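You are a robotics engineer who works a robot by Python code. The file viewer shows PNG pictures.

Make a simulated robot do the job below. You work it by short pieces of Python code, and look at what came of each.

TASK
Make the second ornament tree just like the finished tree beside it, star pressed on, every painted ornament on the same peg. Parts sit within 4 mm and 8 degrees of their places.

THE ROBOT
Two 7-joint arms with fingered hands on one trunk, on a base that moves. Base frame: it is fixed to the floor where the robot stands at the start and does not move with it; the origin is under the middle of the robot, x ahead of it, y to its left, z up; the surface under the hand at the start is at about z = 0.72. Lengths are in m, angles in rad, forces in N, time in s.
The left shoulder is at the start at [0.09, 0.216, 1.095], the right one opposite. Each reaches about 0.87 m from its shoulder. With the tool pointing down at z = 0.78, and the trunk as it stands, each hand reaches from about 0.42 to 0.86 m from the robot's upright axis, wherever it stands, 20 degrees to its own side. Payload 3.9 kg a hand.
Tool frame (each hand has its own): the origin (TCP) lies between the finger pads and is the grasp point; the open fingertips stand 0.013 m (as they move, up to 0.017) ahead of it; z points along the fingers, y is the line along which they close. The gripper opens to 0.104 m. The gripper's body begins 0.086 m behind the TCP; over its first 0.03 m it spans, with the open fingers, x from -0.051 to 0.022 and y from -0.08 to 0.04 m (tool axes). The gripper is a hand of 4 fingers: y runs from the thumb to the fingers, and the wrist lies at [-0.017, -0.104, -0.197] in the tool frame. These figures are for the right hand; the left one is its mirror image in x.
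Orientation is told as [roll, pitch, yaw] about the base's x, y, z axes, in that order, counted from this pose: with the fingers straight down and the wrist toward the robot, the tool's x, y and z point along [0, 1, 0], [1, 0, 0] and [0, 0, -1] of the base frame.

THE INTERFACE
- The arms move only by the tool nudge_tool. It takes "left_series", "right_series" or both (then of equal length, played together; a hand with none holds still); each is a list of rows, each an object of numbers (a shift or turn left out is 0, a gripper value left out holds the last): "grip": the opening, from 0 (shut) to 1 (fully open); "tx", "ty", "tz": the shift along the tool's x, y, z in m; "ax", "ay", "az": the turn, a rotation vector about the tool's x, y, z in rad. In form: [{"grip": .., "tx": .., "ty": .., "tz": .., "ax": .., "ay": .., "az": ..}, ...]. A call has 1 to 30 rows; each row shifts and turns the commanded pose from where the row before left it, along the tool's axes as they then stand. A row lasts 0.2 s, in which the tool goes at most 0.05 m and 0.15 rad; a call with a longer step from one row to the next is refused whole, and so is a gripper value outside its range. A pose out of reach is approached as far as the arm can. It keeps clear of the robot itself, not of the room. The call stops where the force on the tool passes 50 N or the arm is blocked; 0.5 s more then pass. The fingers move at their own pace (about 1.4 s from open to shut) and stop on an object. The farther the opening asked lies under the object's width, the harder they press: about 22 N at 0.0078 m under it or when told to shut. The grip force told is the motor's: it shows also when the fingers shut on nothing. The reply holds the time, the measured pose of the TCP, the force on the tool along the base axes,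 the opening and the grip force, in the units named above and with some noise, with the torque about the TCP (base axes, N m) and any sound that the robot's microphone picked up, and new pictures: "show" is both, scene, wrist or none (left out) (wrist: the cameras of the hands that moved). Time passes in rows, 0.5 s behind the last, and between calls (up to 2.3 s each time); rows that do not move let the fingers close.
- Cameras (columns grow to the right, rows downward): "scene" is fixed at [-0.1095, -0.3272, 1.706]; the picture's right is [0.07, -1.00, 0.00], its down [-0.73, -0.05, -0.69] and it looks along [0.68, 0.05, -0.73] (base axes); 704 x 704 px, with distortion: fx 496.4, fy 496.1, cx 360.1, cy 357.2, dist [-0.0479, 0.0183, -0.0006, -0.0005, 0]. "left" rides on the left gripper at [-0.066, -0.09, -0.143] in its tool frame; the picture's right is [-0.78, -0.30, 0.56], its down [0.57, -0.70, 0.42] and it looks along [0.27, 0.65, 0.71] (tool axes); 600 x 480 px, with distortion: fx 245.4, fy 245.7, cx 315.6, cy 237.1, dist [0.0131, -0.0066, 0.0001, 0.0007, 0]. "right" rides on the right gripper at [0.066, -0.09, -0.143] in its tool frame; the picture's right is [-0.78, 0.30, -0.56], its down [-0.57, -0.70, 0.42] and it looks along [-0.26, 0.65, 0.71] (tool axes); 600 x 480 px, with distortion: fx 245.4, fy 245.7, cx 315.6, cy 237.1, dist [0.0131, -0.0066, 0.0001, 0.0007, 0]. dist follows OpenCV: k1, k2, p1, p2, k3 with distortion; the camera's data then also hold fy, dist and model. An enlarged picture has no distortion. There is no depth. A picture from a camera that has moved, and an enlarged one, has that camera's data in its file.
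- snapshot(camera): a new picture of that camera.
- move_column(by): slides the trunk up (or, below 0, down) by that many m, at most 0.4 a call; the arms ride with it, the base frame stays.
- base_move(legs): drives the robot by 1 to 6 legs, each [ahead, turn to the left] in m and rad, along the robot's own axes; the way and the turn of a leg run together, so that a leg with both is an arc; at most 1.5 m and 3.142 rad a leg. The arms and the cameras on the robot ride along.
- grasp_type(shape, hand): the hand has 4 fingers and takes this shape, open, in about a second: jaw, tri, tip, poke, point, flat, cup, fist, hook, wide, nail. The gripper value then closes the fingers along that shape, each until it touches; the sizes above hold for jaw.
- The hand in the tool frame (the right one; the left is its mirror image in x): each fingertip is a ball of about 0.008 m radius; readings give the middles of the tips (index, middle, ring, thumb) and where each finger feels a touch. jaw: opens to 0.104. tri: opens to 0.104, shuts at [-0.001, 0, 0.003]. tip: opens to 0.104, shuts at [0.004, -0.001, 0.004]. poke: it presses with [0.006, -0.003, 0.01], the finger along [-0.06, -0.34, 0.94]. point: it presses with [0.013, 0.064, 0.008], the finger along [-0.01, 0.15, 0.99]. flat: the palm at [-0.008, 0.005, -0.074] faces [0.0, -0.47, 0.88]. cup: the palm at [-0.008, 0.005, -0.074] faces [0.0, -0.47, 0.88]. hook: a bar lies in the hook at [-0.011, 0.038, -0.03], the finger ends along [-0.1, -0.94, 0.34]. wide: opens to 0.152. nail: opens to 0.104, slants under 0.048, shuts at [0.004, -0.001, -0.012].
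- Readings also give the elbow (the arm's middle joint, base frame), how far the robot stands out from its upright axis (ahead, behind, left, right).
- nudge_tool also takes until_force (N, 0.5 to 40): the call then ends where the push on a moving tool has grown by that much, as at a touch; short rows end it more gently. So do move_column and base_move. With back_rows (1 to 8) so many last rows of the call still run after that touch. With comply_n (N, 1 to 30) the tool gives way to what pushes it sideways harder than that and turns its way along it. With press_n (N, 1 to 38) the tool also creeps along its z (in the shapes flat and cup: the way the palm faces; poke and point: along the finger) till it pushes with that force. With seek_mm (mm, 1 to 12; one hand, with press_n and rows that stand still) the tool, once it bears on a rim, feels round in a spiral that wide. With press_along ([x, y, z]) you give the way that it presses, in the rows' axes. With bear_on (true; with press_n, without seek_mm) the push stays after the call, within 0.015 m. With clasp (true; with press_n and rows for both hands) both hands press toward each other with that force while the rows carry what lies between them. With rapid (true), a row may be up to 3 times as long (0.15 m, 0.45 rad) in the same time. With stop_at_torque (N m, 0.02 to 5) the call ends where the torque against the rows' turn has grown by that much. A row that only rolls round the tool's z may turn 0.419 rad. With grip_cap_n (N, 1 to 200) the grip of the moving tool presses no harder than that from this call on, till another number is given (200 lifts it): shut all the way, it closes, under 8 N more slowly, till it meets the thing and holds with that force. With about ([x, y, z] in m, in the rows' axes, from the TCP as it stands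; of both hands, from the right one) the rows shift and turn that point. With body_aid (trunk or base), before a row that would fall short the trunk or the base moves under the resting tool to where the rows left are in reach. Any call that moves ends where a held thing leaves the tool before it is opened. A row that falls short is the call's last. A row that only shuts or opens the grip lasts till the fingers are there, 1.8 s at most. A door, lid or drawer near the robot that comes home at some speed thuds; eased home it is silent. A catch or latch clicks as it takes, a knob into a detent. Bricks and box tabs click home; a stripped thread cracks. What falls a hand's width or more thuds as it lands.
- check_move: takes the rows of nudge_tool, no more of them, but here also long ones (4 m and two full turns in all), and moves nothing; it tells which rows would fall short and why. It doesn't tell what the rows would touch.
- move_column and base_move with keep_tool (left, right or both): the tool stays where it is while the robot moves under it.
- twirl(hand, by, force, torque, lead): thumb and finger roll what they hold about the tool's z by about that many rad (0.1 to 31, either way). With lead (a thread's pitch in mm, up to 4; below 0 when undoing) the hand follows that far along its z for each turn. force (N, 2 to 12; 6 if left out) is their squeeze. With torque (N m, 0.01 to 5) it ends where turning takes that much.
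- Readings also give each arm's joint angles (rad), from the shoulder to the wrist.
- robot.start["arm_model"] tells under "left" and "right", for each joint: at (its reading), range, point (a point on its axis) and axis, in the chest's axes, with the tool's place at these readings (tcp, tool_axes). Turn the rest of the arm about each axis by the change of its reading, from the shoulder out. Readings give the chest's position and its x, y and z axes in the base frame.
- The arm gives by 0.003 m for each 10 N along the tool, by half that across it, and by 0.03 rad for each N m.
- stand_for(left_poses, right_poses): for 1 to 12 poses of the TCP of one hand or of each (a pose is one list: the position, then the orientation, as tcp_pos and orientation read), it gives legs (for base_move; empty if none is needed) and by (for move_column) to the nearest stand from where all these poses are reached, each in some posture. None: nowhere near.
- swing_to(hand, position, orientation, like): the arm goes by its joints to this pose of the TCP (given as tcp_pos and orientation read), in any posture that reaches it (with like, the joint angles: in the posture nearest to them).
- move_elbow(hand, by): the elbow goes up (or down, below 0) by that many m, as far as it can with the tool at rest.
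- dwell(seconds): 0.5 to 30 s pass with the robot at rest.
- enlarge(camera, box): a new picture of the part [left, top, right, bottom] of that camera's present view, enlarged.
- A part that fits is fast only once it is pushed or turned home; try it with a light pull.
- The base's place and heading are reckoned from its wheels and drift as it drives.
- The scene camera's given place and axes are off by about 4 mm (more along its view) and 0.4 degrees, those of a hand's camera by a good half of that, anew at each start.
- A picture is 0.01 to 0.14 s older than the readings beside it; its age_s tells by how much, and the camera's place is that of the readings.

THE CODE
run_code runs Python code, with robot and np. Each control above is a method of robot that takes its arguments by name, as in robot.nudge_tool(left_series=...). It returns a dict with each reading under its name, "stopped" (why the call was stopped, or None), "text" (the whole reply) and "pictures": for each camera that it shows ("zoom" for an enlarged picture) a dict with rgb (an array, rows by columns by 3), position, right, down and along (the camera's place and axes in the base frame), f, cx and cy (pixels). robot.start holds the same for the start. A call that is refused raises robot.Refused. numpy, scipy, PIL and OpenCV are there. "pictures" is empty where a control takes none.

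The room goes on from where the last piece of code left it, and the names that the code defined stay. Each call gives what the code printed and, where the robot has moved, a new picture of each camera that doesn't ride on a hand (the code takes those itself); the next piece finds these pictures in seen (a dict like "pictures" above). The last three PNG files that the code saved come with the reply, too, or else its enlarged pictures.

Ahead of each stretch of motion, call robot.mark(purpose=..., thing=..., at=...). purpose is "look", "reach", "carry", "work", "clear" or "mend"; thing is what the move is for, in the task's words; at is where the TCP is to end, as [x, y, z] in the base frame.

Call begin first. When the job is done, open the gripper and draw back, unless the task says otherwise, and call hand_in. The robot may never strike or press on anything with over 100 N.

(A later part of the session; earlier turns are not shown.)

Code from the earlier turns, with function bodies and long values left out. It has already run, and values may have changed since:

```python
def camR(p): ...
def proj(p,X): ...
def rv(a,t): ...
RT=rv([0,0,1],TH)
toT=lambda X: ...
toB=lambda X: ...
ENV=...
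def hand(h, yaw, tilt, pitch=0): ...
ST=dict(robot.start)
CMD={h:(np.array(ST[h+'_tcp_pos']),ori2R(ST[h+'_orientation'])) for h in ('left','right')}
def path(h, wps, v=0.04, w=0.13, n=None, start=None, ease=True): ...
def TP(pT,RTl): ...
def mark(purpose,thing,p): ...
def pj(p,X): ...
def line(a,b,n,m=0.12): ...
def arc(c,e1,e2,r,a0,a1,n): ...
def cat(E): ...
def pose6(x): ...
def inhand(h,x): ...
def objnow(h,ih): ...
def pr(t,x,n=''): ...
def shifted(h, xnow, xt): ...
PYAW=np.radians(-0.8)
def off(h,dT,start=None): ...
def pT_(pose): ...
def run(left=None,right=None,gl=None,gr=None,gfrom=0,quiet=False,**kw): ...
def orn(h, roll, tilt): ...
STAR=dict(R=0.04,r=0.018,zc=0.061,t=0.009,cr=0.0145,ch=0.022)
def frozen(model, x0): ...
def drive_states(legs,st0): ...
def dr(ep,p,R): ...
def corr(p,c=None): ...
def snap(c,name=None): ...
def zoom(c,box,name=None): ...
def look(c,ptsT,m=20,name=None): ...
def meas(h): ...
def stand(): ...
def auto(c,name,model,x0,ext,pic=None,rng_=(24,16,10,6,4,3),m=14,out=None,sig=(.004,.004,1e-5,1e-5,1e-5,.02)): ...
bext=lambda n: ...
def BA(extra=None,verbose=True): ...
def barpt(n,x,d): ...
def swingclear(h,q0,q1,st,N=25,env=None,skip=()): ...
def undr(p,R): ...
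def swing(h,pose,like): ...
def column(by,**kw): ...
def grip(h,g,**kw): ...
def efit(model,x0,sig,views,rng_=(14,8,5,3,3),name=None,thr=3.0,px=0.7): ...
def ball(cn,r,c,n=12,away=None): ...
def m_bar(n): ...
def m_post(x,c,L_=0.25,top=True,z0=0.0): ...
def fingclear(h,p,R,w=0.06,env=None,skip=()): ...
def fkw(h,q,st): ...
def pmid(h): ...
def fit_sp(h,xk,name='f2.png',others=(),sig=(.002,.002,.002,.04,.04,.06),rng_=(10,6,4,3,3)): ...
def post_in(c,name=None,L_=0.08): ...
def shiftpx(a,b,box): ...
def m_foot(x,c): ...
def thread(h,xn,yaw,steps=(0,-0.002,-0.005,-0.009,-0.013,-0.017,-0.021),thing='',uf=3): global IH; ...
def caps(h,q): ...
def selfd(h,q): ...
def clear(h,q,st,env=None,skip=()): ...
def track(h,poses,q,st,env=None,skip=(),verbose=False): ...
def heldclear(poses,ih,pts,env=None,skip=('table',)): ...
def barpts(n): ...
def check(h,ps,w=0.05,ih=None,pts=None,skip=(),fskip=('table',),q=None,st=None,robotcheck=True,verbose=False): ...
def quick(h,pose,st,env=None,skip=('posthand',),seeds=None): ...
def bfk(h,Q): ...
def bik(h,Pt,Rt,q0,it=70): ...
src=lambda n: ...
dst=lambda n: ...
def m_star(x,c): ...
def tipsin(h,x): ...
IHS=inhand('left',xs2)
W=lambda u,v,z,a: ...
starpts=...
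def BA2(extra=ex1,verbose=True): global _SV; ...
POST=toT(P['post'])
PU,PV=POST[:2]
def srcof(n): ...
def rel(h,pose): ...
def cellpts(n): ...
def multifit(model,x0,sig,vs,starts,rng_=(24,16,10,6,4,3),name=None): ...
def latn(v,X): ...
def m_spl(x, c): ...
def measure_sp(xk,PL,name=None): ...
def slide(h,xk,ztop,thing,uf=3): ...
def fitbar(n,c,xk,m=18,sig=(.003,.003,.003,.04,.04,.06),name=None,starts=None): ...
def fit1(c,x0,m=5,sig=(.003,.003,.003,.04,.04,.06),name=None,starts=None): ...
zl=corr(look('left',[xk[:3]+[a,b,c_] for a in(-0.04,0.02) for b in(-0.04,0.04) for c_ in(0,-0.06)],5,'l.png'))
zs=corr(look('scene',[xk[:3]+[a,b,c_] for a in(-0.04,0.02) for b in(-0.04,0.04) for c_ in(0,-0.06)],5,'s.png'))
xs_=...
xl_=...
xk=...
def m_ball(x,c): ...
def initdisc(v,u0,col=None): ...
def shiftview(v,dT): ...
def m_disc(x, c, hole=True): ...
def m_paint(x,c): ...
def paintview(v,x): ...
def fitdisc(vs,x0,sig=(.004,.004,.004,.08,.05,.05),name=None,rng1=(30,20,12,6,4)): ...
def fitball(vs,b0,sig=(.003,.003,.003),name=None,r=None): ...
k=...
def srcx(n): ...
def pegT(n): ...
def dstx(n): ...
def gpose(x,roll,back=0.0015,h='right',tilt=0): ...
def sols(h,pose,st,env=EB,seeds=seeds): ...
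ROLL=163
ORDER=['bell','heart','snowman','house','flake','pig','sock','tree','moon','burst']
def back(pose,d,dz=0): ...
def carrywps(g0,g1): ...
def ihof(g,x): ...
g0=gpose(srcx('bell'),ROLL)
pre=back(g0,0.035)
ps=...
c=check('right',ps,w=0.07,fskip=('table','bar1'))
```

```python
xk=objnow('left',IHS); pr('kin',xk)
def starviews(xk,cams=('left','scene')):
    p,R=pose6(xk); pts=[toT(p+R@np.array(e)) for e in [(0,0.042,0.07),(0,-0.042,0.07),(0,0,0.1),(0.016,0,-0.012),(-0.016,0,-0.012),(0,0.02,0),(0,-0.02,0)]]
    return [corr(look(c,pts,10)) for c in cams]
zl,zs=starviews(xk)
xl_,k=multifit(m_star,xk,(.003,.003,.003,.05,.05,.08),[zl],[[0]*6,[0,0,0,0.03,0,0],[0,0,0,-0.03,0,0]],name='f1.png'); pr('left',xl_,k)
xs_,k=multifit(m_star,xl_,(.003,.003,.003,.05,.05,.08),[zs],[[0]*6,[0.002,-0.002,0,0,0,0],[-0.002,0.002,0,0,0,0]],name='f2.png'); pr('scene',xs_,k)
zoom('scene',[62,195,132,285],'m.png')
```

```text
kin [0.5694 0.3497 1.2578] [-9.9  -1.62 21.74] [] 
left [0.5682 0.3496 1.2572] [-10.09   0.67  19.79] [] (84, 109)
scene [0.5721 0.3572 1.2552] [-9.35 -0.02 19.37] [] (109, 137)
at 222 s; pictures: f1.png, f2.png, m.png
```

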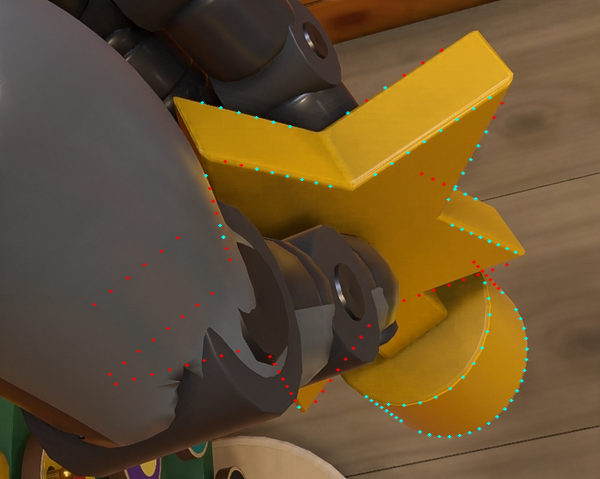

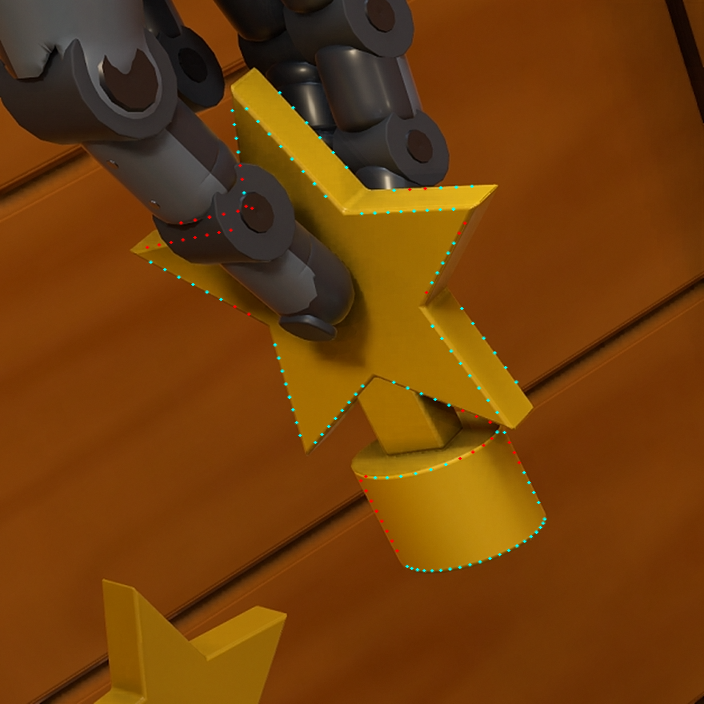

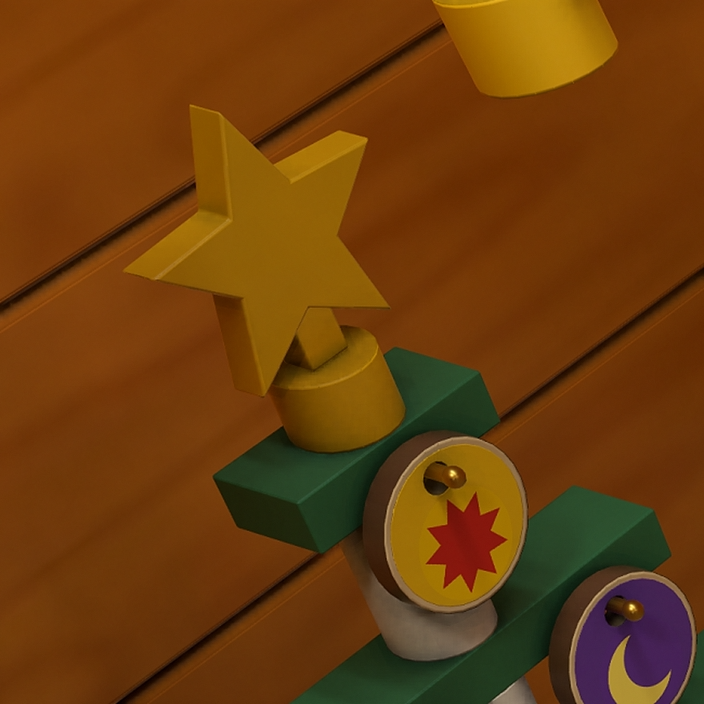

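```python
xg=xl_.copy(); xg[3]=np.radians(-9.8); xg[4]=np.radians(0.3); xg[5]=np.radians(19.6); IHS=inhand('left',xg)
PLx=post_in('left','p1.png',0.018); PSx=post_in('scene','p2.png',0.018)
top=shifted('left',xg,[PU,PV,1.0852+0.007,0,0,PYAW])
ps=path('left',[off('left',[-0.002,0.02,0.05],top),top],v=0.035)
c=check('left',ps,w=0.012,ih=IHS,pts=starpts); c2=check('left',path('left',[off('left',[0,0,-0.026],top)],start=top),w=0.012,q=c[2],robotcheck=False)
if c[1] and c[0]>0.005:
    mark('carry','star',top[0]); r=run(left=ps+[ps[-1]])
    xk=objnow('left',IHS); pr('kin',xk)
    p_,R_=pose6(xk); pts=[toT(p_+R_@np.array(e)) for e in [(0,0.042,0.07),(0,-0.042,0.07),(0,0,0.1),(0.016,0,-0.03),(-0.016,0,-0.03),(0,0.036,-0.03),(0,-0.036,-0.03)]]
    zl,zs=[corr(look(c,pts,8)) for c in ('left','scene')]
    xl_,k=multifit(m_star,xk,(.003,.003,.003,.05,.05,.08),[zl],[[0]*6,[0,0,0,0.03,0,0],[0,0,0,-0.03,0,0]],name='f1.png'); pr('left',xl_,k)
    xs_,k=multifit(m_star,xl_,(.002,.002,.002,.05,.05,.08),[zs],[[0]*6,[0.002,-0.002,0,0,0,0],[-0.002,0.002,0,0,0,0]],name='f2.png'); pr('scene',xs_,k)
```

```text
post in left [0.5838 0.2436 1.0852] [ 0.   -0.   -0.01] [] (42, 42)
post in scene [0.5822 0.2442 1.0852] [ 0.   -0.   -0.93] [] (36, 44)
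left 8 rows arm (0.123, 'palm', 'post', 7) margin 0.35 ik True end [ 1.17  0.81 -0.7   1.94  1.16 -1.43  0.78] | fingers (0.056, 'th', 'post', 7) | held (0.007, 'post', 7) | every row is in reach
left 1 rows arm (0.097, 'palm', 'post', 0) margin 0.55 ik True end [ 1.12  0.81 -0.72  1.96  1.12 -1.39  0.79] | fingers (0.03, 'th', 'post', 0) | held (9,) | every (unchecked)
left T [0.5868 0.2421 1.1563] err mm [ 2.1 -2.1 -0.5] rot deg [-0.29  0.25 -0.03] F [-0.2  0.2  0. ] w 0.0077 gf 15.8 q [ 1.18  0.79 -0.69  1.92  1.15 -1.44  0.78] chest z 1.203
kin [0.5841 0.2425 1.0924] [-0.24  0.26 -0.84] [] 
left [0.5841 0.2425 1.0919] [-0.4   0.89 -0.55] [] (90, 112)
scene [0.5874 0.2482 1.089 ] [-0.3   0.47 -0.64] [] (105, 127)
at 225 s; pictures: scene, p2.png, f1.png, f2.png
```

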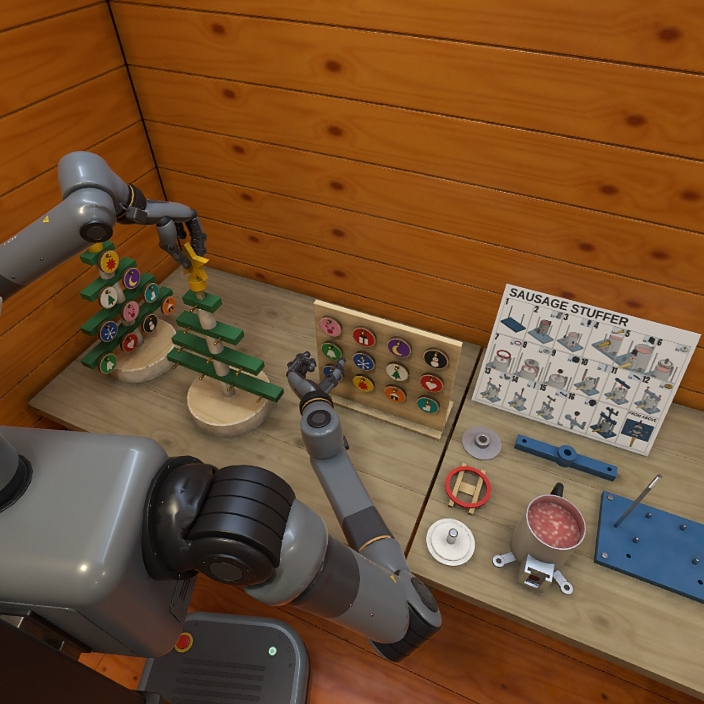

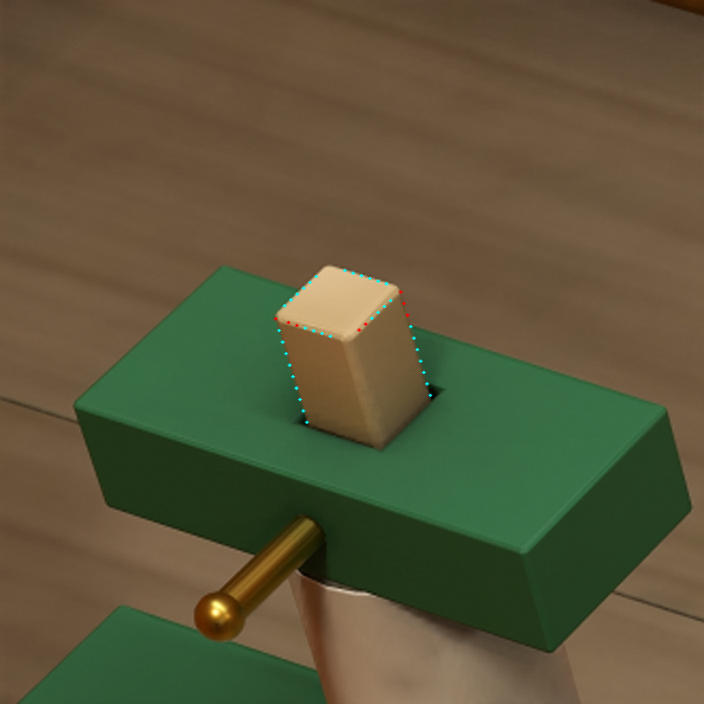

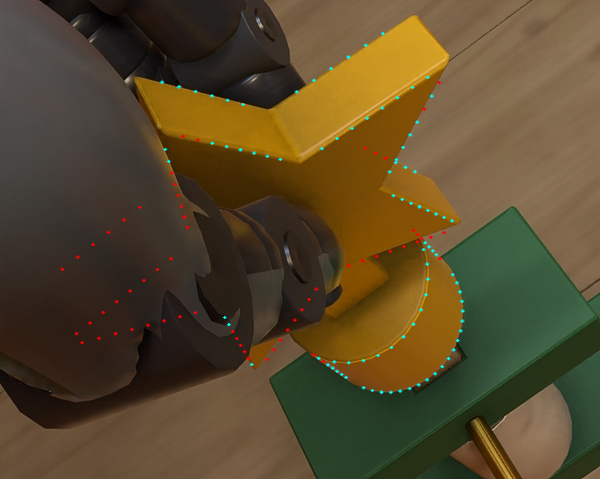

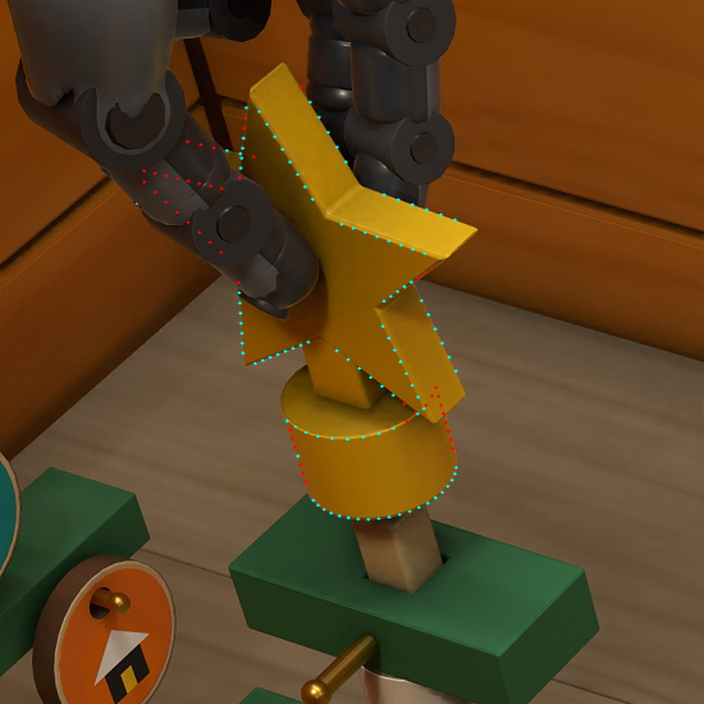

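```python
zl2=corr(look('left',[[PU+a,PV+b,z_] for a in(-0.02,0.016) for b in(-0.02,0.02) for z_ in(1.066,1.11)],6,'l.png'))
xb,k=multifit(m_bar(1),[PU,PV,1.0662,0,0,PYAW],(.003,.003,.0003,.005,.005,.03),[zl],[[0]*6,[0.002,-0.002,0,0,0,0],[0,-0.002,0,0,0,0]],rng_=(20,14,8,5,3),name='f1.png'); pr('bar L',xb,k)
xbs,k=multifit(m_bar(1),[PU,PV,1.0662,0,0,PYAW],(.003,.003,.0003,.005,.005,.03),[zs],[[0]*6,[0.002,0.002,0,0,0,0]],rng_=(20,14,8,5,3)); pr('bar S',xbs,k)
zr=corr(look('right',[[PU+a,PV+b,z_] for a in(-0.03,0.02) for b in(-0.03,0.03) for z_ in(1.05,1.12)],6,'r.png'))
def m_collar(x,c):
    p,R=pose6(x); e3=R[:,2]; cr,ch=x[6],STAR['ch']; d=c-p; dh=d-(d@e3)*e3; D=np.linalg.norm(dh); f1=dh/D; f2=np.cross(e3,f1); th=np.arccos(STAR['cr']/D); E=[]
    for s in (1,-1):
        q=p+cr*(np.cos(th)*f1+s*np.sin(th)*f2); E.append(line(q,q+ch*e3,14))
    E.append(arc(p,f1,f2,cr,-th*0.95,th*0.95,24)); E.append(arc(p+ch*e3,f1,f2,cr,-th*0.9,th*0.9,16)); return cat(E)
cs,sd,k=efit(m_collar,[*xs_,0.0157],(.002,.002,.002,.002,.002,1e-5,.001),[zs],rng_=(8,5,3),name='f2.png'); print(cs,k)
cl_,sd,k=efit(m_collar,[*xl_,0.0157],(.002,.002,.0005,.002,.002,1e-5,.0003),[zl2],rng_=(8,5,3)); print(cl_,k)
ns,nl=latn(zs,POST),latn(zl,POST); print(ns,nl)
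```

```text
bar L [0.584  0.2432 1.0674] [ 0.38 -0.44 -0.4 ] [] (56, 62)
bar S [0.5839 0.2456 1.0662] [ 0.31 -0.72 -0.46] [] (87, 91)
[ 0.5884  0.2491  1.0885 -0.0057  0.0066 -0.0112  0.0161] (54, 58)
[ 0.5846  0.2426  1.0917 -0.0075  0.013  -0.0096  0.0161] (60, 63)
[-0.717   0.6971] [-0.2991  0.9542]
at 225 s; pictures: f1.png, r.png, f2.png
```

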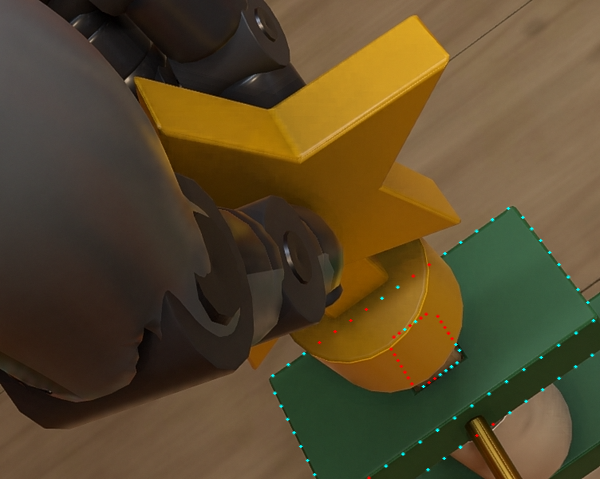

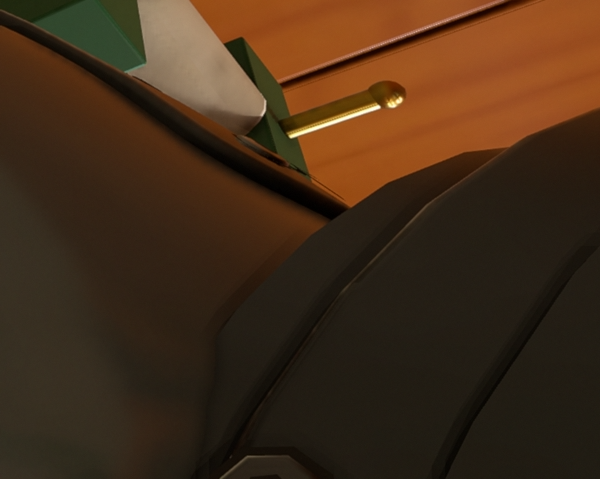

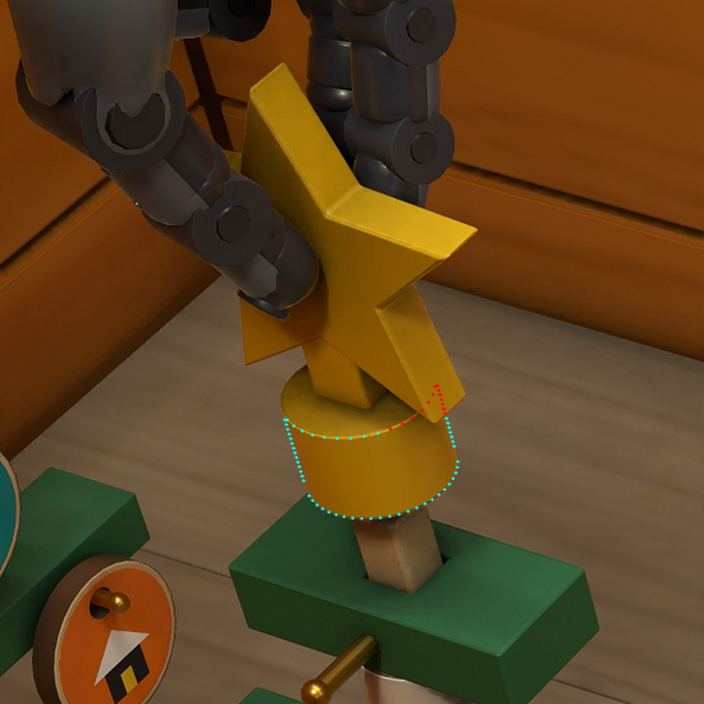

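```python
xn=np.array([PU+0.0001,PV-0.001,1.093,np.radians(-0.5),np.radians(1.0),np.radians(-0.65)])
xk,r=thread('left',xn,PYAW,steps=(-0.001,-0.003,-0.005,-0.007,-0.009,-0.011,-0.013,-0.016,-0.019,-0.022,-0.025,-0.028,-0.030),thing='star',uf=4)
print(r['text'])
zs=corr(look('scene',[[PU+a,PV+b,z_] for a in(-0.02,0.016) for b in(-0.04,0.04) for z_ in(1.05,1.17)],4,'s.png'))
```

```text
left T [0.5834 0.2431 1.1322] err mm [0. 0. 0.] rot deg [0.24 0.17 0.25] F [ 2.3 -1.7  2.2] w 0.0077 gf 16.1 q [ 1.13  0.82 -0.73  1.97  1.1  -1.39  0.79] chest z 1.2006
['heard: snap', "stopped in row 13 (left hand): the force on the tool changed by as much as was asked; the commanded pose now lies on the row's line, as far along as the tool got"]
kin [0.5807 0.2454 1.0689] [ 0.53 -0.08 -0.52] [] 
clock: 227.9
left_tcp_pos: [0.6335, 0.0286, 1.1303]
left_orientation: [-0.134, -0.056, -0.496]
left_wrist_force: [1.6, -2.4, 2.2]
left_torque: [0.0, 0.0, 0.0]
left_width: 0.0077
left_finger_force: 16.1
left_shape: tri
left_fingertips: [[-0.0079, 0.0106, 0.003], [0.0114, 0.0077, 0.0044], [0.03, -0.0041, -0.065], [-0.0001, -0.0138, 0.0024]]
left_touch: [[-0.008, 0.0052, 0.0028], [0.0105, 0.0014, 0.0042], -, [0.0004, -0.0084, 0.0016]]
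left_joint angles: [1.133, 0.815, -0.73, 1.967, 1.1, -1.386, 0.792]
left_elbow: [0.3859, 0.3887, 1.1647]
right_tcp_pos: [0.6266, -0.2078, 0.902]
right_orientation: [-1.578, 0.302, 1.227]
right_wrist_force: [-0.4, -0.5, -0.6]
right_torque: [-0.02, -0.01, -0.02]
right_width: 0.0687
right_finger_force: 0.1
right_shape: tri
right_fingertips: [[0.0113, 0.0416, 0.0043], [-0.0112, 0.0422, 0.004], [-0.03, -0.0071, -0.0544], [-0.0002, -0.043, 0.0025]]
right_joint angles: [-0.14, 0.723, -0.45, 1.852, -1.038, -0.192, -0.169]
right_elbow: [0.0989, -0.3757, 0.976]
left joints allow a turn about the tool's z of: [2.269, -2.618]
trunk travel left (down, up): [-0.655, 0.285]
robot x, y, heading: [0.0457, 0.0301, -0.011]
stands out: [0.642, 0.24, 0.439, 0.484]
chest position: [0.0477, 0.0294, 1.2006]
chest axes: [[0.9999, -0.012, -0.0001], [0.012, 0.9999, 0.0004], [0.0001, -0.0004, 1.0]]
heard: snap
stopped in row 13 (left hand): the force on the tool changed by as much as was asked; the commanded pose now lies on the row's line, as far along as the tool got
at 228 s; pictures: scene, s.png
```

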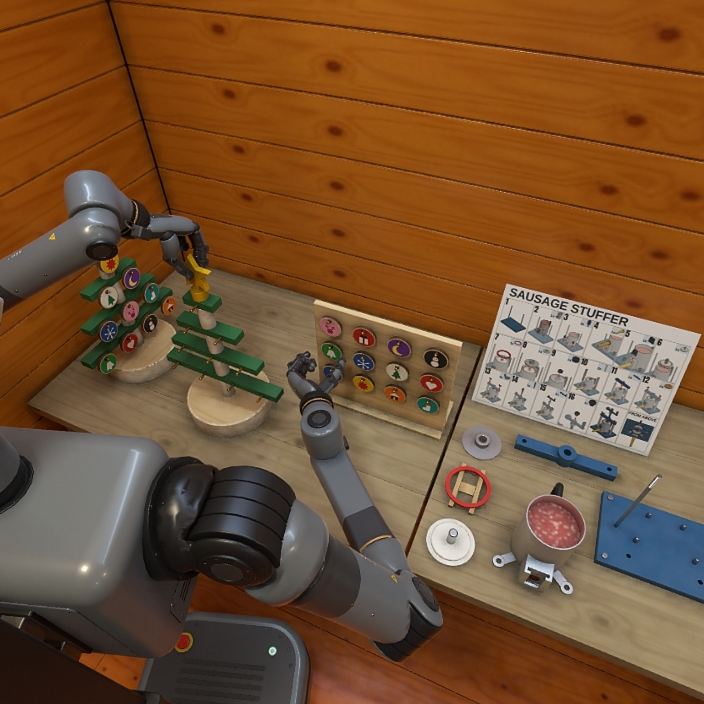

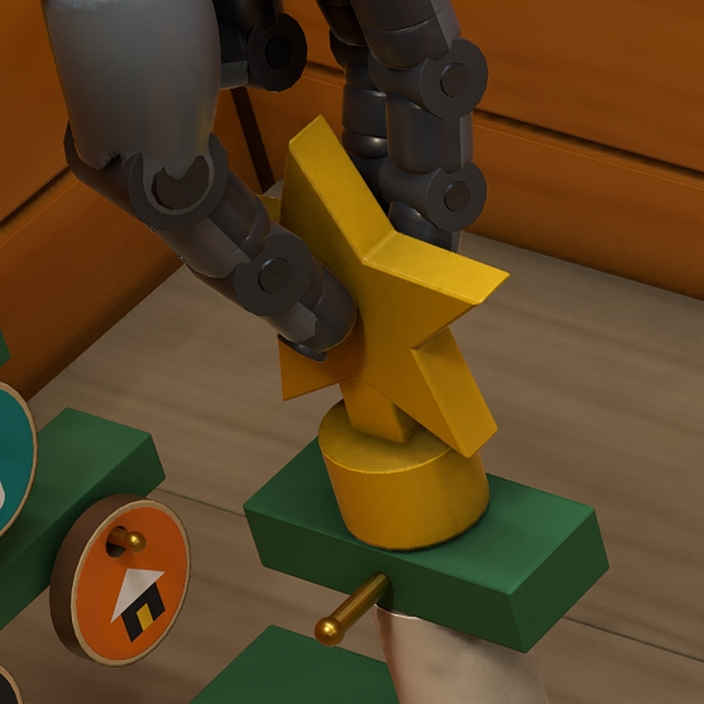

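```python
zl=corr(look('left',[[PU+a,PV+b,z_] for a in(-0.036,0.016) for b in(-0.04,0.04) for z_ in(1.05,1.11)],4,'l.png'))
xbs,k=multifit(m_bar(1),xbs,(.003,.003,.0003,.005,.005,.03),[zs],[[0]*6],rng_=(10,8,5,3)); pr('bar S',xbs,k)
cs,k=multifit(m_collar,[xbs[0]-0.0005,xbs[1],1.0665,0,0,0,0.0161],(.0002,.0002,.003,.005,.005,1e-5,.0001),[zs],[[0,0,d,0,0,0,0] for d in(0,0.002)],rng_=(10,8,5,3),name='f1.png'); print(cs,k,'gap',cs[2]-xbs[2])
# the same measure on the finished tree
```

```text
bar S [0.5842 0.246  1.066 ] [ 0.23 -0.72 -0.56] [] (75, 85)
[ 0.5839  0.2459  1.0679  0.0058 -0.0135  0.      0.016 ] (56, 57) gap 0.0018861357384227784
at 228 s; pictures: l.png, f1.png
```

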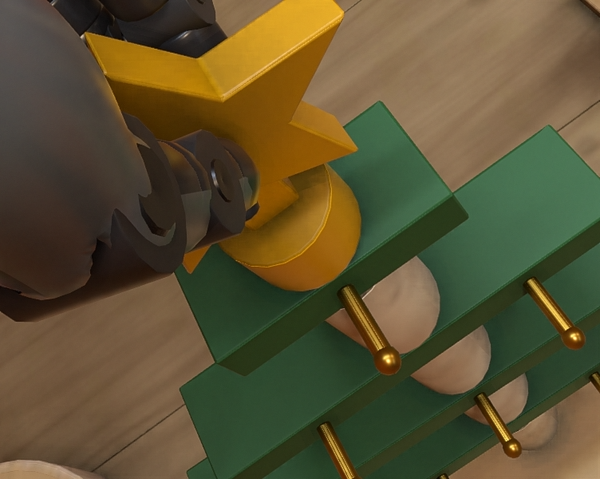

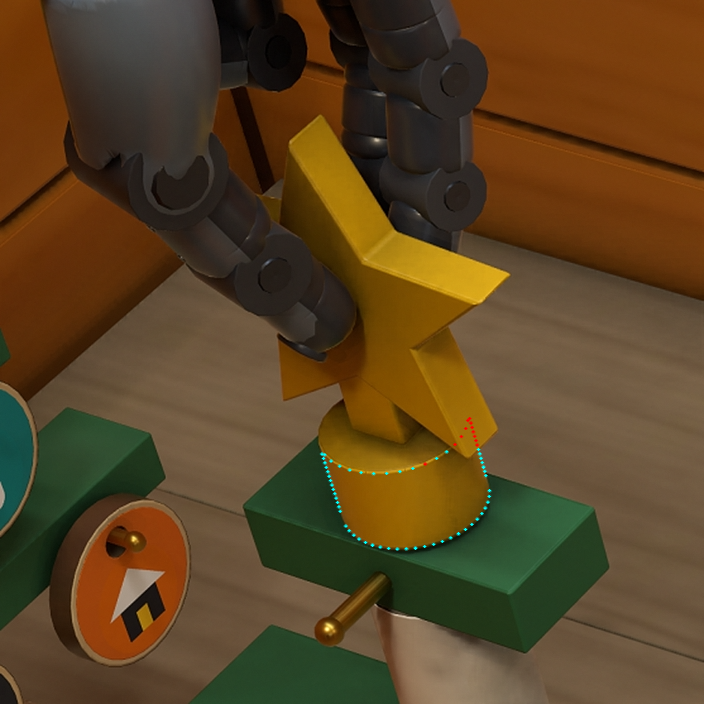

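```python
mark('work','star',CMD['left'][0]-[0,0,0.002])
r=run(left=[off('left',[0.0002*i,-0.00005*i,-0.0012*i]) for i in range(1,7)],until_force=11); print(r['stopped'])
zs=corr(look('scene',[[PU+a,PV+b,z_] for a in(-0.02,0.016) for b in(-0.04,0.04) for z_ in(1.05,1.17)],4,'s.png'))
xbs,k=multifit(m_bar(1),xbs,(.003,.003,.0003,.005,.005,.03),[zs],[[0]*6],rng_=(10,8,5,3)); pr('bar S',xbs,k)
cs,k=multifit(m_collar,[xbs[0]-0.0005,xbs[1],1.0665,0,0,0,0.0161],(.0002,.0002,.003,.005,.005,1e-5,.0001),[zs],[[0,0,d,0,0,0,0] for d in(0,0.002)],rng_=(10,8,5,3)); print(cs,k,'gap',cs[2]-xbs[2])
```

```text
left T [0.5852 0.2427 1.1302] err mm [ 0.6 -0.2  5.1] rot deg [ 0.13 -0.33  0.28] F [ 1.7  1.1 12.5] w 0.008 gf 16.3 q [ 1.13  0.81 -0.73  1.97  1.09 -1.38  0.79] chest z 1.2011
None
bar S [0.5843 0.2462 1.0658] [ 0.24 -0.72 -0.55] [] (75, 85)
[ 0.584   0.2461  1.0677  0.0061 -0.0132  0.      0.016 ] (56, 57) gap 0.0018767134870598667
at 229 s; pictures: scene, s.png
```

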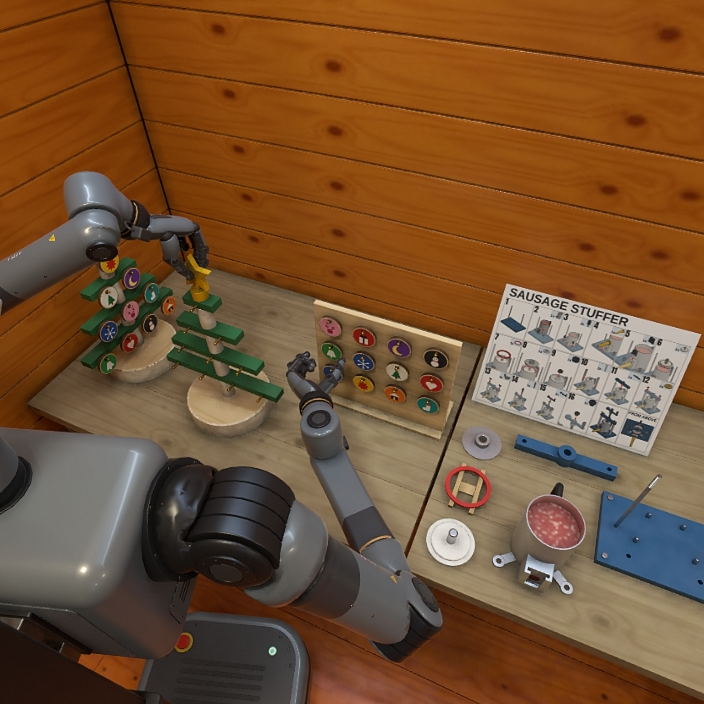

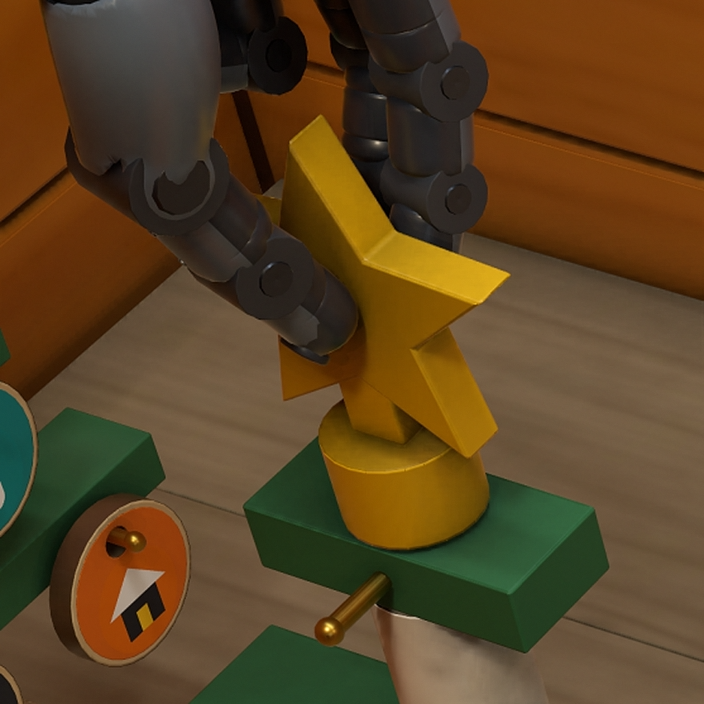

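```python
ENV['star']=([PU-0.016,PV-0.041,1.06],[PU+0.016,PV+0.041,1.168])
pl=corr(snap('left')); pm,Rm=meas('left'); CT=Rm.T@(np.array(pl['position'])-pm); CR=Rm.T@camR(pl)
def camat(pose):
    q=dict(pl); q['position']=pose[0]+pose[1]@CT; R=pose[1]@CR; q['right'],q['down'],q['along']=R.T; return q
tg=np.array([pegT(n) for n in ORDER]+[srcx(n)[:3] for n in ORDER]); st=stand(); out=[]
for cu in (0.38,0.41):
 for cv in (0.24,0.29):
  for cz in (1.29,1.34):
   for yaw in (-30,-15,0,15):
    for pit in (0,15,30):
      for tl in (-15,0):
        Rt=RT@hand('left',yaw,tl,-pit); pose=(toB(np.array([cu,cv,cz]))-Rt@CT,Rt); u=proj(camat(pose),toB(tg))
        ok=(u[:,0]>365)&(u[:,0]<585)&(u[:,1]>15)&(u[:,1]<462)|((u[:,1]>365)&(u[:,1]<462)&(u[:,0]>250)&(u[:,0]<585))
        if ok[:10].all(): out.append((int(ok.sum()),cu,cv,cz,yaw,pit,tl,pose))
out.sort(key=lambda a:-a[0]); print(len(out))
for o in out[:24]:
    ps=path('left',[off('left',[0,0,0.07]),o[-1]]); t=track('left',ps,ST['left_joint angles'],st); low=off('left',[0,0,-0.085],o[-1])
    print(o[:-1],toT(o[-1][0]).round(3),pT_(o[-1])[1][:,2].round(2),t[0],t[1],t[3],t[2][-1].round(2),fingclear('left',*low,w=0.045))
```

```text
61
(20, 0.38, 0.24, 1.29, -30, 15, -15) [0.539 0.26  1.192] [ 0.35  0.09 -0.93] (0.028, 'palm', 'star', 0) 0.27 True [ 1.07  1.01 -0.59  2.24  1.1  -1.27  0.38] (-0.027, 'ring', 'star')
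(20, 0.38, 0.24, 1.29, -15, 15, 0) [0.521 0.272 1.171] [ 0.25 -0.07 -0.97] (0.027, 'palm', 'star', 0) 0.2 True [ 0.95  1.05 -0.54  2.31  1.06 -1.3   0.72] (0.001, 'ring', 'star')
(20, 0.38, 0.24, 1.34, -30, 15, -15) [0.539 0.26  1.242] [ 0.35  0.09 -0.93] (0.028, 'palm', 'star', 0) 0.34 True [ 1.18  0.99 -0.54  2.17  1.2  -1.36  0.36] (-0.003, 'ring', 'star')
(20, 0.38, 0.24, 1.34, -15, 0, 0) [0.487 0.282 1.192] [ 0.  0. -1.] (0.025, 'palm', 'star', 0) 0.3 True [ 1.12  1.03 -0.5   2.22  1.37 -1.59  0.7 ] (0.03, 'ring', 'star')
(20, 0.38, 0.24, 1.34, -15, 15, 0) [0.521 0.272 1.221] [ 0.25 -0.07 -0.97] (0.026, 'palm', 'star', 0) 0.26 True [ 1.07  1.03 -0.49  2.25  1.17 -1.39  0.71] (0.001, 'ring', 'star')
(20, 0.38, 0.29, 1.29, -30, 15, -15) [0.539 0.31  1.192] [ 0.35  0.09 -0.93] (0.028, 'palm', 'star', 0) 0.3 True [ 0.98  1.1  -0.49  2.21  1.2  -1.22  0.25] (-0.002, 'idx', 'star')
(20, 0.38, 0.29, 1.29, -30, 15, 0) [0.524 0.285 1.171] [ 0.22 -0.13 -0.97] (0.027, 'palm', 'star', 0) 0.31 True [ 0.89  1.05 -0.42  2.21  1.33 -1.22  0.34] (0.001, 'ring', 'star')
(20, 0.38, 0.29, 1.34, -30, 0, 0) [0.494 0.302 1.192] [ 0.  0. -1.] (0.028, 'palm', 'star', 0) 0.4 True [ 1.08  1.04 -0.44  2.11  1.52 -1.53  0.34] (0.027, 'ring', 'star')
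(20, 0.38, 0.29, 1.34, -30, 15, -15) [0.539 0.31  1.242] [ 0.35  0.09 -0.93] (0.028, 'palm', 'star', 0) 0.37 True [ 1.09  1.07 -0.45  2.14  1.29 -1.32  0.23] (-0.002, 'idx', 'star')
(20, 0.38, 0.29, 1.34, -30, 15, 0) [0.524 0.285 1.221] [ 0.22 -0.13 -0.97] (0.027, 'palm', 'star', 0) 0.37 True [ 1.01  1.02 -0.38  2.14  1.41 -1.31  0.35] (0.001, 'ring', 'star')
(20, 0.38, 0.29, 1.34, -15, 0, 0) [0.487 0.332 1.192] [ 0.  0. -1.] (0.027, 'palm', 'star', 0) 0.34 True [ 1.04  1.13 -0.42  2.18  1.43 -1.55  0.57] (0.039, 'idx0', 'star')
(20, 0.41, 0.24, 1.34, -30, 0, 0) [0.524 0.252 1.192] [ 0.  0. -1.] (0.026, 'palm', 'star', 0) 0.48 True [ 1.2   0.9  -0.57  2.03  1.43 -1.53  0.42] (-0.017, 'ring', 'star')
(20, 0.41, 0.24, 1.34, -15, 0, 0) [0.517 0.282 1.192] [ 0.  0. -1.] (0.026, 'palm', 'star', 0) 0.4 True [ 1.17  0.98 -0.57  2.11  1.33 -1.57  0.66] (0.003, 'idx0', 'star')
(20, 0.41, 0.29, 1.29, -30, 0, 0) [0.524 0.302 1.142] [ 0.  0. -1.] (0.028, 'palm', 'star', 0) 0.45 True [ 1.03  1.   -0.54  2.07  1.41 -1.43  0.3 ] (-0.013, 'idx', 'bar1')
(20, 0.41, 0.29, 1.29, -30, 15, 0) [0.554 0.285 1.171] [ 0.22 -0.13 -0.97] (0.027, 'palm', 'star', 0) 0.41 True [ 0.96  0.99 -0.48  2.1   1.31 -1.21  0.3 ] (-0.02, 'idx0', 'star')
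(20, 0.41, 0.29, 1.34, -30, 0, 0) [0.524 0.302 1.192] [ 0.  0. -1.] (0.026, 'palm', 'star', 0) 0.49 True [ 1.14  0.99 -0.5   2.    1.49 -1.52  0.3 ] (0.002, 'idx0', 'star')
(20, 0.41, 0.29, 1.34, -30, 15, 0) [0.554 0.285 1.221] [ 0.22 -0.13 -0.97] (0.027, 'palm', 'star', 0) 0.48 True [ 1.07  0.97 -0.44  2.04  1.38 -1.3   0.31] (-0.018, 'idx', 'star')
(19, 0.38, 0.24, 1.29, -30, 0, -15) [0.512 0.284 1.164] [ 0.13  0.22 -0.97] (0.027, 'palm', 'star', 0) 0.3 True [ 1.14  1.02 -0.64  2.22  1.23 -1.5   0.38] (0.0, 'ring', 'star')
(19, 0.38, 0.24, 1.34, -30, 0, -15) [0.512 0.284 1.214] [ 0.13  0.22 -0.97] (0.027, 'palm', 'star', 0) 0.37 True [ 1.25  1.   -0.59  2.14  1.32 -1.58  0.36] (0.0, 'ring', 'star')
(19, 0.38, 0.29, 1.29, -15, 0, 0) [0.487 0.332 1.142] [ 0.  0. -1.] (0.029, 'palm', 'star', 0) 0.27 True [ 0.92  1.15 -0.46  2.24  1.34 -1.46  0.57] (0.031, 'idx', 'bar1')
(19, 0.41, 0.24, 1.29, -15, 0, 0) [0.517 0.282 1.142] [ 0.  0. -1.] (0.028, 'palm', 'star', 0) 0.34 True [ 1.06  1.   -0.62  2.17  1.24 -1.49  0.66] (-0.011, 'idx', 'bar1')
(19, 0.41, 0.24, 1.34, -30, 0, -15) [0.542 0.284 1.214] [ 0.13  0.22 -0.97] (0.027, 'palm', 'star', 0) 0.45 True [ 1.29  0.94 -0.65  2.03  1.29 -1.55  0.32] (-0.012, 'idx0', 'star')
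(19, 0.41, 0.29, 1.29, -15, 0, 0) [0.517 0.332 1.142] [ 0.  0. -1.] (0.027, 'palm', 'star', 0) 0.38 True [ 0.99  1.08 -0.53  2.14  1.3  -1.45  0.54] (0.017, 'idx0', 'star')
(19, 0.41, 0.29, 1.34, -15, 0, 0) [0.517 0.332 1.192] [ 0.  0. -1.] (0.026, 'palm', 'star', 0) 0.44 True [ 1.1   1.06 -0.5   2.07  1.38 -1.54  0.53] (0.017, 'idx0', 'star')
at 229 s; pictures: none, as the robot has not moved
```

```python
obsL=TP([0.487,0.332,1.197],hand('left',-15,0))
mark('clear','star',obsL[0])
r=run(left=[off('left',[0,0,0.004])],gl=0.4)
r=grip('left',0.4)
ps=path('left',[off('left',[0,0,0.045]),off('left',[-0.012,0.012,0.072]),obsL],v=0.03)
print([fingclear('left',*p,w=0.042,env={'star':([PU-0.006,PV-0.041,1.06],[PU+0.006,PV+0.041,1.168])})[0] for p in ps], ST['left_width'])
c=check('left',ps,w=0.042,fskip=('table','star'))
if c[1] and ST['left_width']>0.035: r=run(left=ps+[ps[-1]])
snap('left','l.png')
```

```text
left T [0.5859 0.2421 1.127 ] err mm [ 1.2 -0.7 -2.1] rot deg [0.3  0.29 0.2 ] F [ 1.  -0.1  1.1] w 0.0116 gf 0.1 q [ 1.13  0.81 -0.74  1.97  1.09 -1.38  0.79] chest z 1.2015
left T [0.5858 0.242  1.1273] err mm [ 1.2 -0.8 -1.7] rot deg [0.28 0.2  0.19] F [ 0.2 -0.9  0.2] w 0.0424 gf 0.1 q [ 1.13  0.81 -0.74  1.97  1.09 -1.38  0.79] chest z 1.2017
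 tips [[-0.0097, 0.0281, 0.0039], [0.0108, 0.0281, 0.004], [0.0297, -0.0071, -0.0544], [0.0, -0.0304, 0.0019]] touch [[-0.0088, 0.0058, 0.0027], [0.0095, 0.002, 0.0047], None, [0.0009, -0.0095, 0.0023]] None
[0.01, 0.01, 0.024, 0.022, 0.025, 0.04, 0.057, 0.065] 0.0424
left 8 rows arm (0.028, 'palm', 'star', 0) margin 0.34 ik True end [ 1.05  1.12 -0.42  2.17  1.43 -1.57  0.57] | fingers (0.046, 'th', 'post', 0) | held (9,) | every row is in reach
left T [0.4865 0.3305 1.1954] err mm [-0.5 -1.5 -1.6] rot deg [-0.01 -0.09 -0.  ] F [-1.3 -0.6  0. ] w 0.0427 gf 0.1 q [ 1.04  1.1  -0.41  2.17  1.42 -1.57  0.57] chest z 1.2017
at 233 s; pictures: scene, l.png
```

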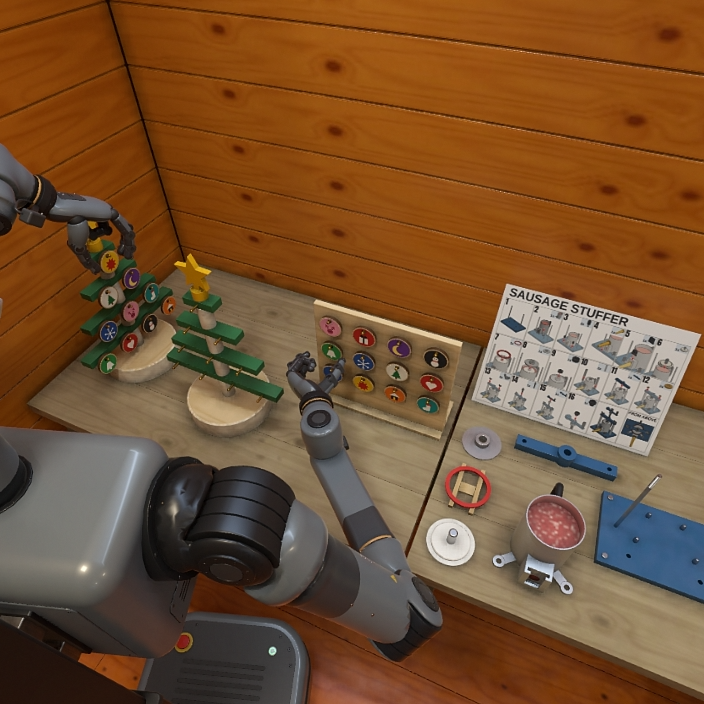

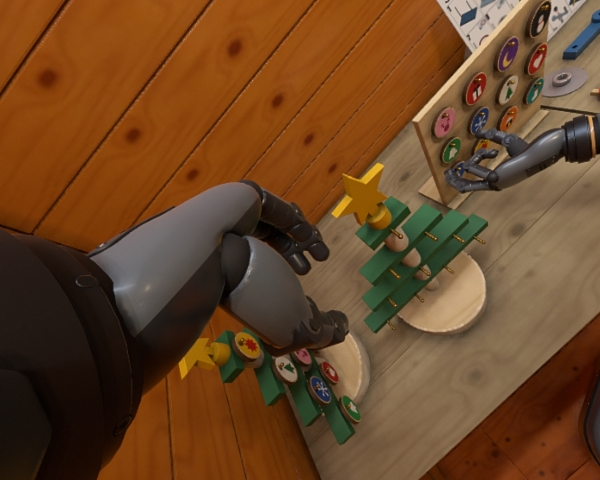

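```python
def dpts(x,r=0.029):
    p,R=pose6(x); return [toT(p+R@np.array([d,a,b])) for d in(0,0.009) for a,b in((r,0),(-r,0),(0,r),(0,-r),(r*.7,r*.7),(-r*.7,r*.7),(r*.7,-r*.7),(-r*.7,-r*.7))]
def seedisc(c,x0,m=8,name=None,sig=(.004,.004,.004,.08,.03,.03),extra=()):
    v=corr(look(c,dpts(x0)+list(extra),m)); x,k=fitdisc([v],np.array(x0,float),sig,name); return x,k,v
for n in ('bell','flake','burst'):
    x,k,v=seedisc('right',srcx(n),name='f_%s.png'%n); print(n,np.round((x[:3]-srcx(n)[:3])*1000,1),np.degrees(x[3:]).round(1),k)
    if n=='bell': xd=x
print(tipsin('right',xd))
```

```text
bell [-1.7 -2.6 -4.5] [ 0.4 -0.2  0.1] (130, 146)
flake [-1.1 -2.3 -4.5] [ 0.3  0.1 -0.5] (150, 153)
burst [-0.8 -2.3 -4.4] [-0.2  1.2  0.3] (132, 140)
[[-0.0278  0.0391 -0.0209]
 [-0.0281  0.0465  0.0003]
 [-0.0863  0.0048  0.0331]
 [-0.0291 -0.0381  0.0155]]
at 233 s; pictures: f_bell.png, f_flake.png, f_burst.png
```

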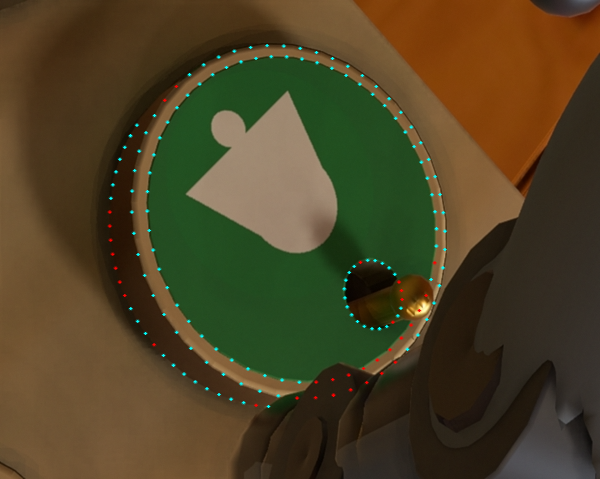

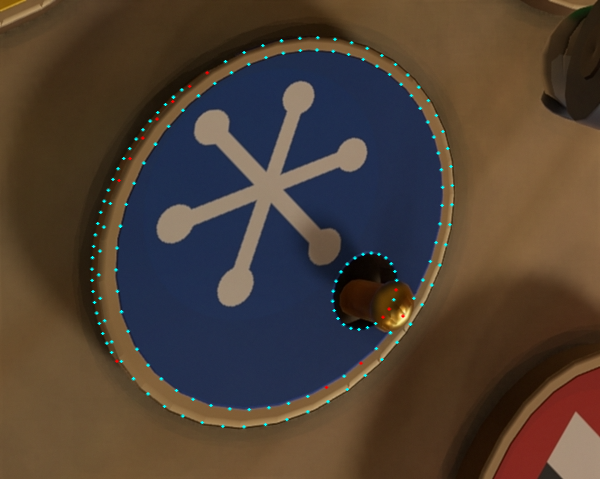

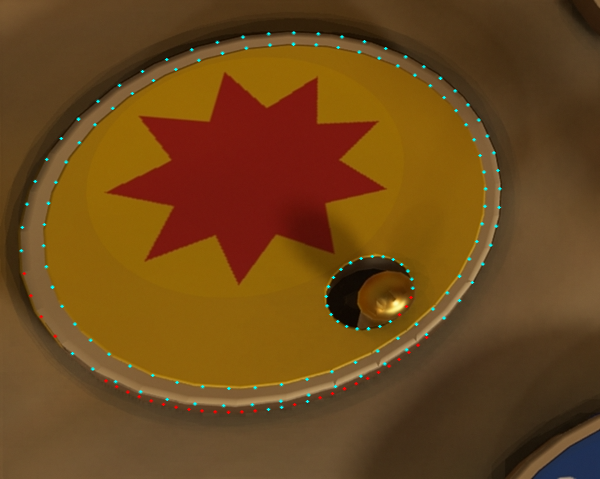

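```python
def gpose(x,roll=None,back=0.0013,h='right'):
    p,R=pose6(x); Rt=R@orn(h,roll or ROLL,0)@rv([1,0,0],np.radians(-1.3)); return p-back*R[:,0]+0.001*Rt[:,1],Rt
xa=np.array([*(srcx('bell')[:3]+[-0.0013,-0.0025,-0.0045]),0,0.002,0.002])
gc=rel('right',gpose(xa)); print(toT(gc[0])-toT(gpose(srcx('bell'))[0]))
ps=path('right',[back(gc,0.016),gc],v=0.011); ps+=[ps[-1]]
mark('reach','bell ornament',gc[0]); r=run(right=ps,gr=0.62)
xd,k,v=seedisc('right',xa,name='f1.png'); pr('disc',xd,k); print(tipsin('right',xd))
look('left',dpts(srcx('bell'),0.05),4,'l.png'); look('scene',dpts(srcx('bell'),0.05),4,'s.png')
```

```text
[-0.0043 -0.0028 -0.0023]
right T [0.69   0.0157 0.8983] err mm [ 3.   0.5 -2.1] rot deg [-0.07  0.01  0.24] F [-0.7  0.2  0.6] w 0.0651 gf 0.1 q [-0.06  0.74 -0.45  1.76 -0.99 -0.14 -0.16] chest z 1.2017
disc [0.6908 0.0148 0.8986] [-0.71 -0.21  0.34] [] (94, 96)
[[ 0.0019  0.0371 -0.0215]
 [ 0.0023  0.0424 -0.0008]
 [-0.0532  0.0016  0.031 ]
 [ 0.0027 -0.0379  0.0116]]
at 234 s; pictures: scene, f1.png, l.png, s.png
```

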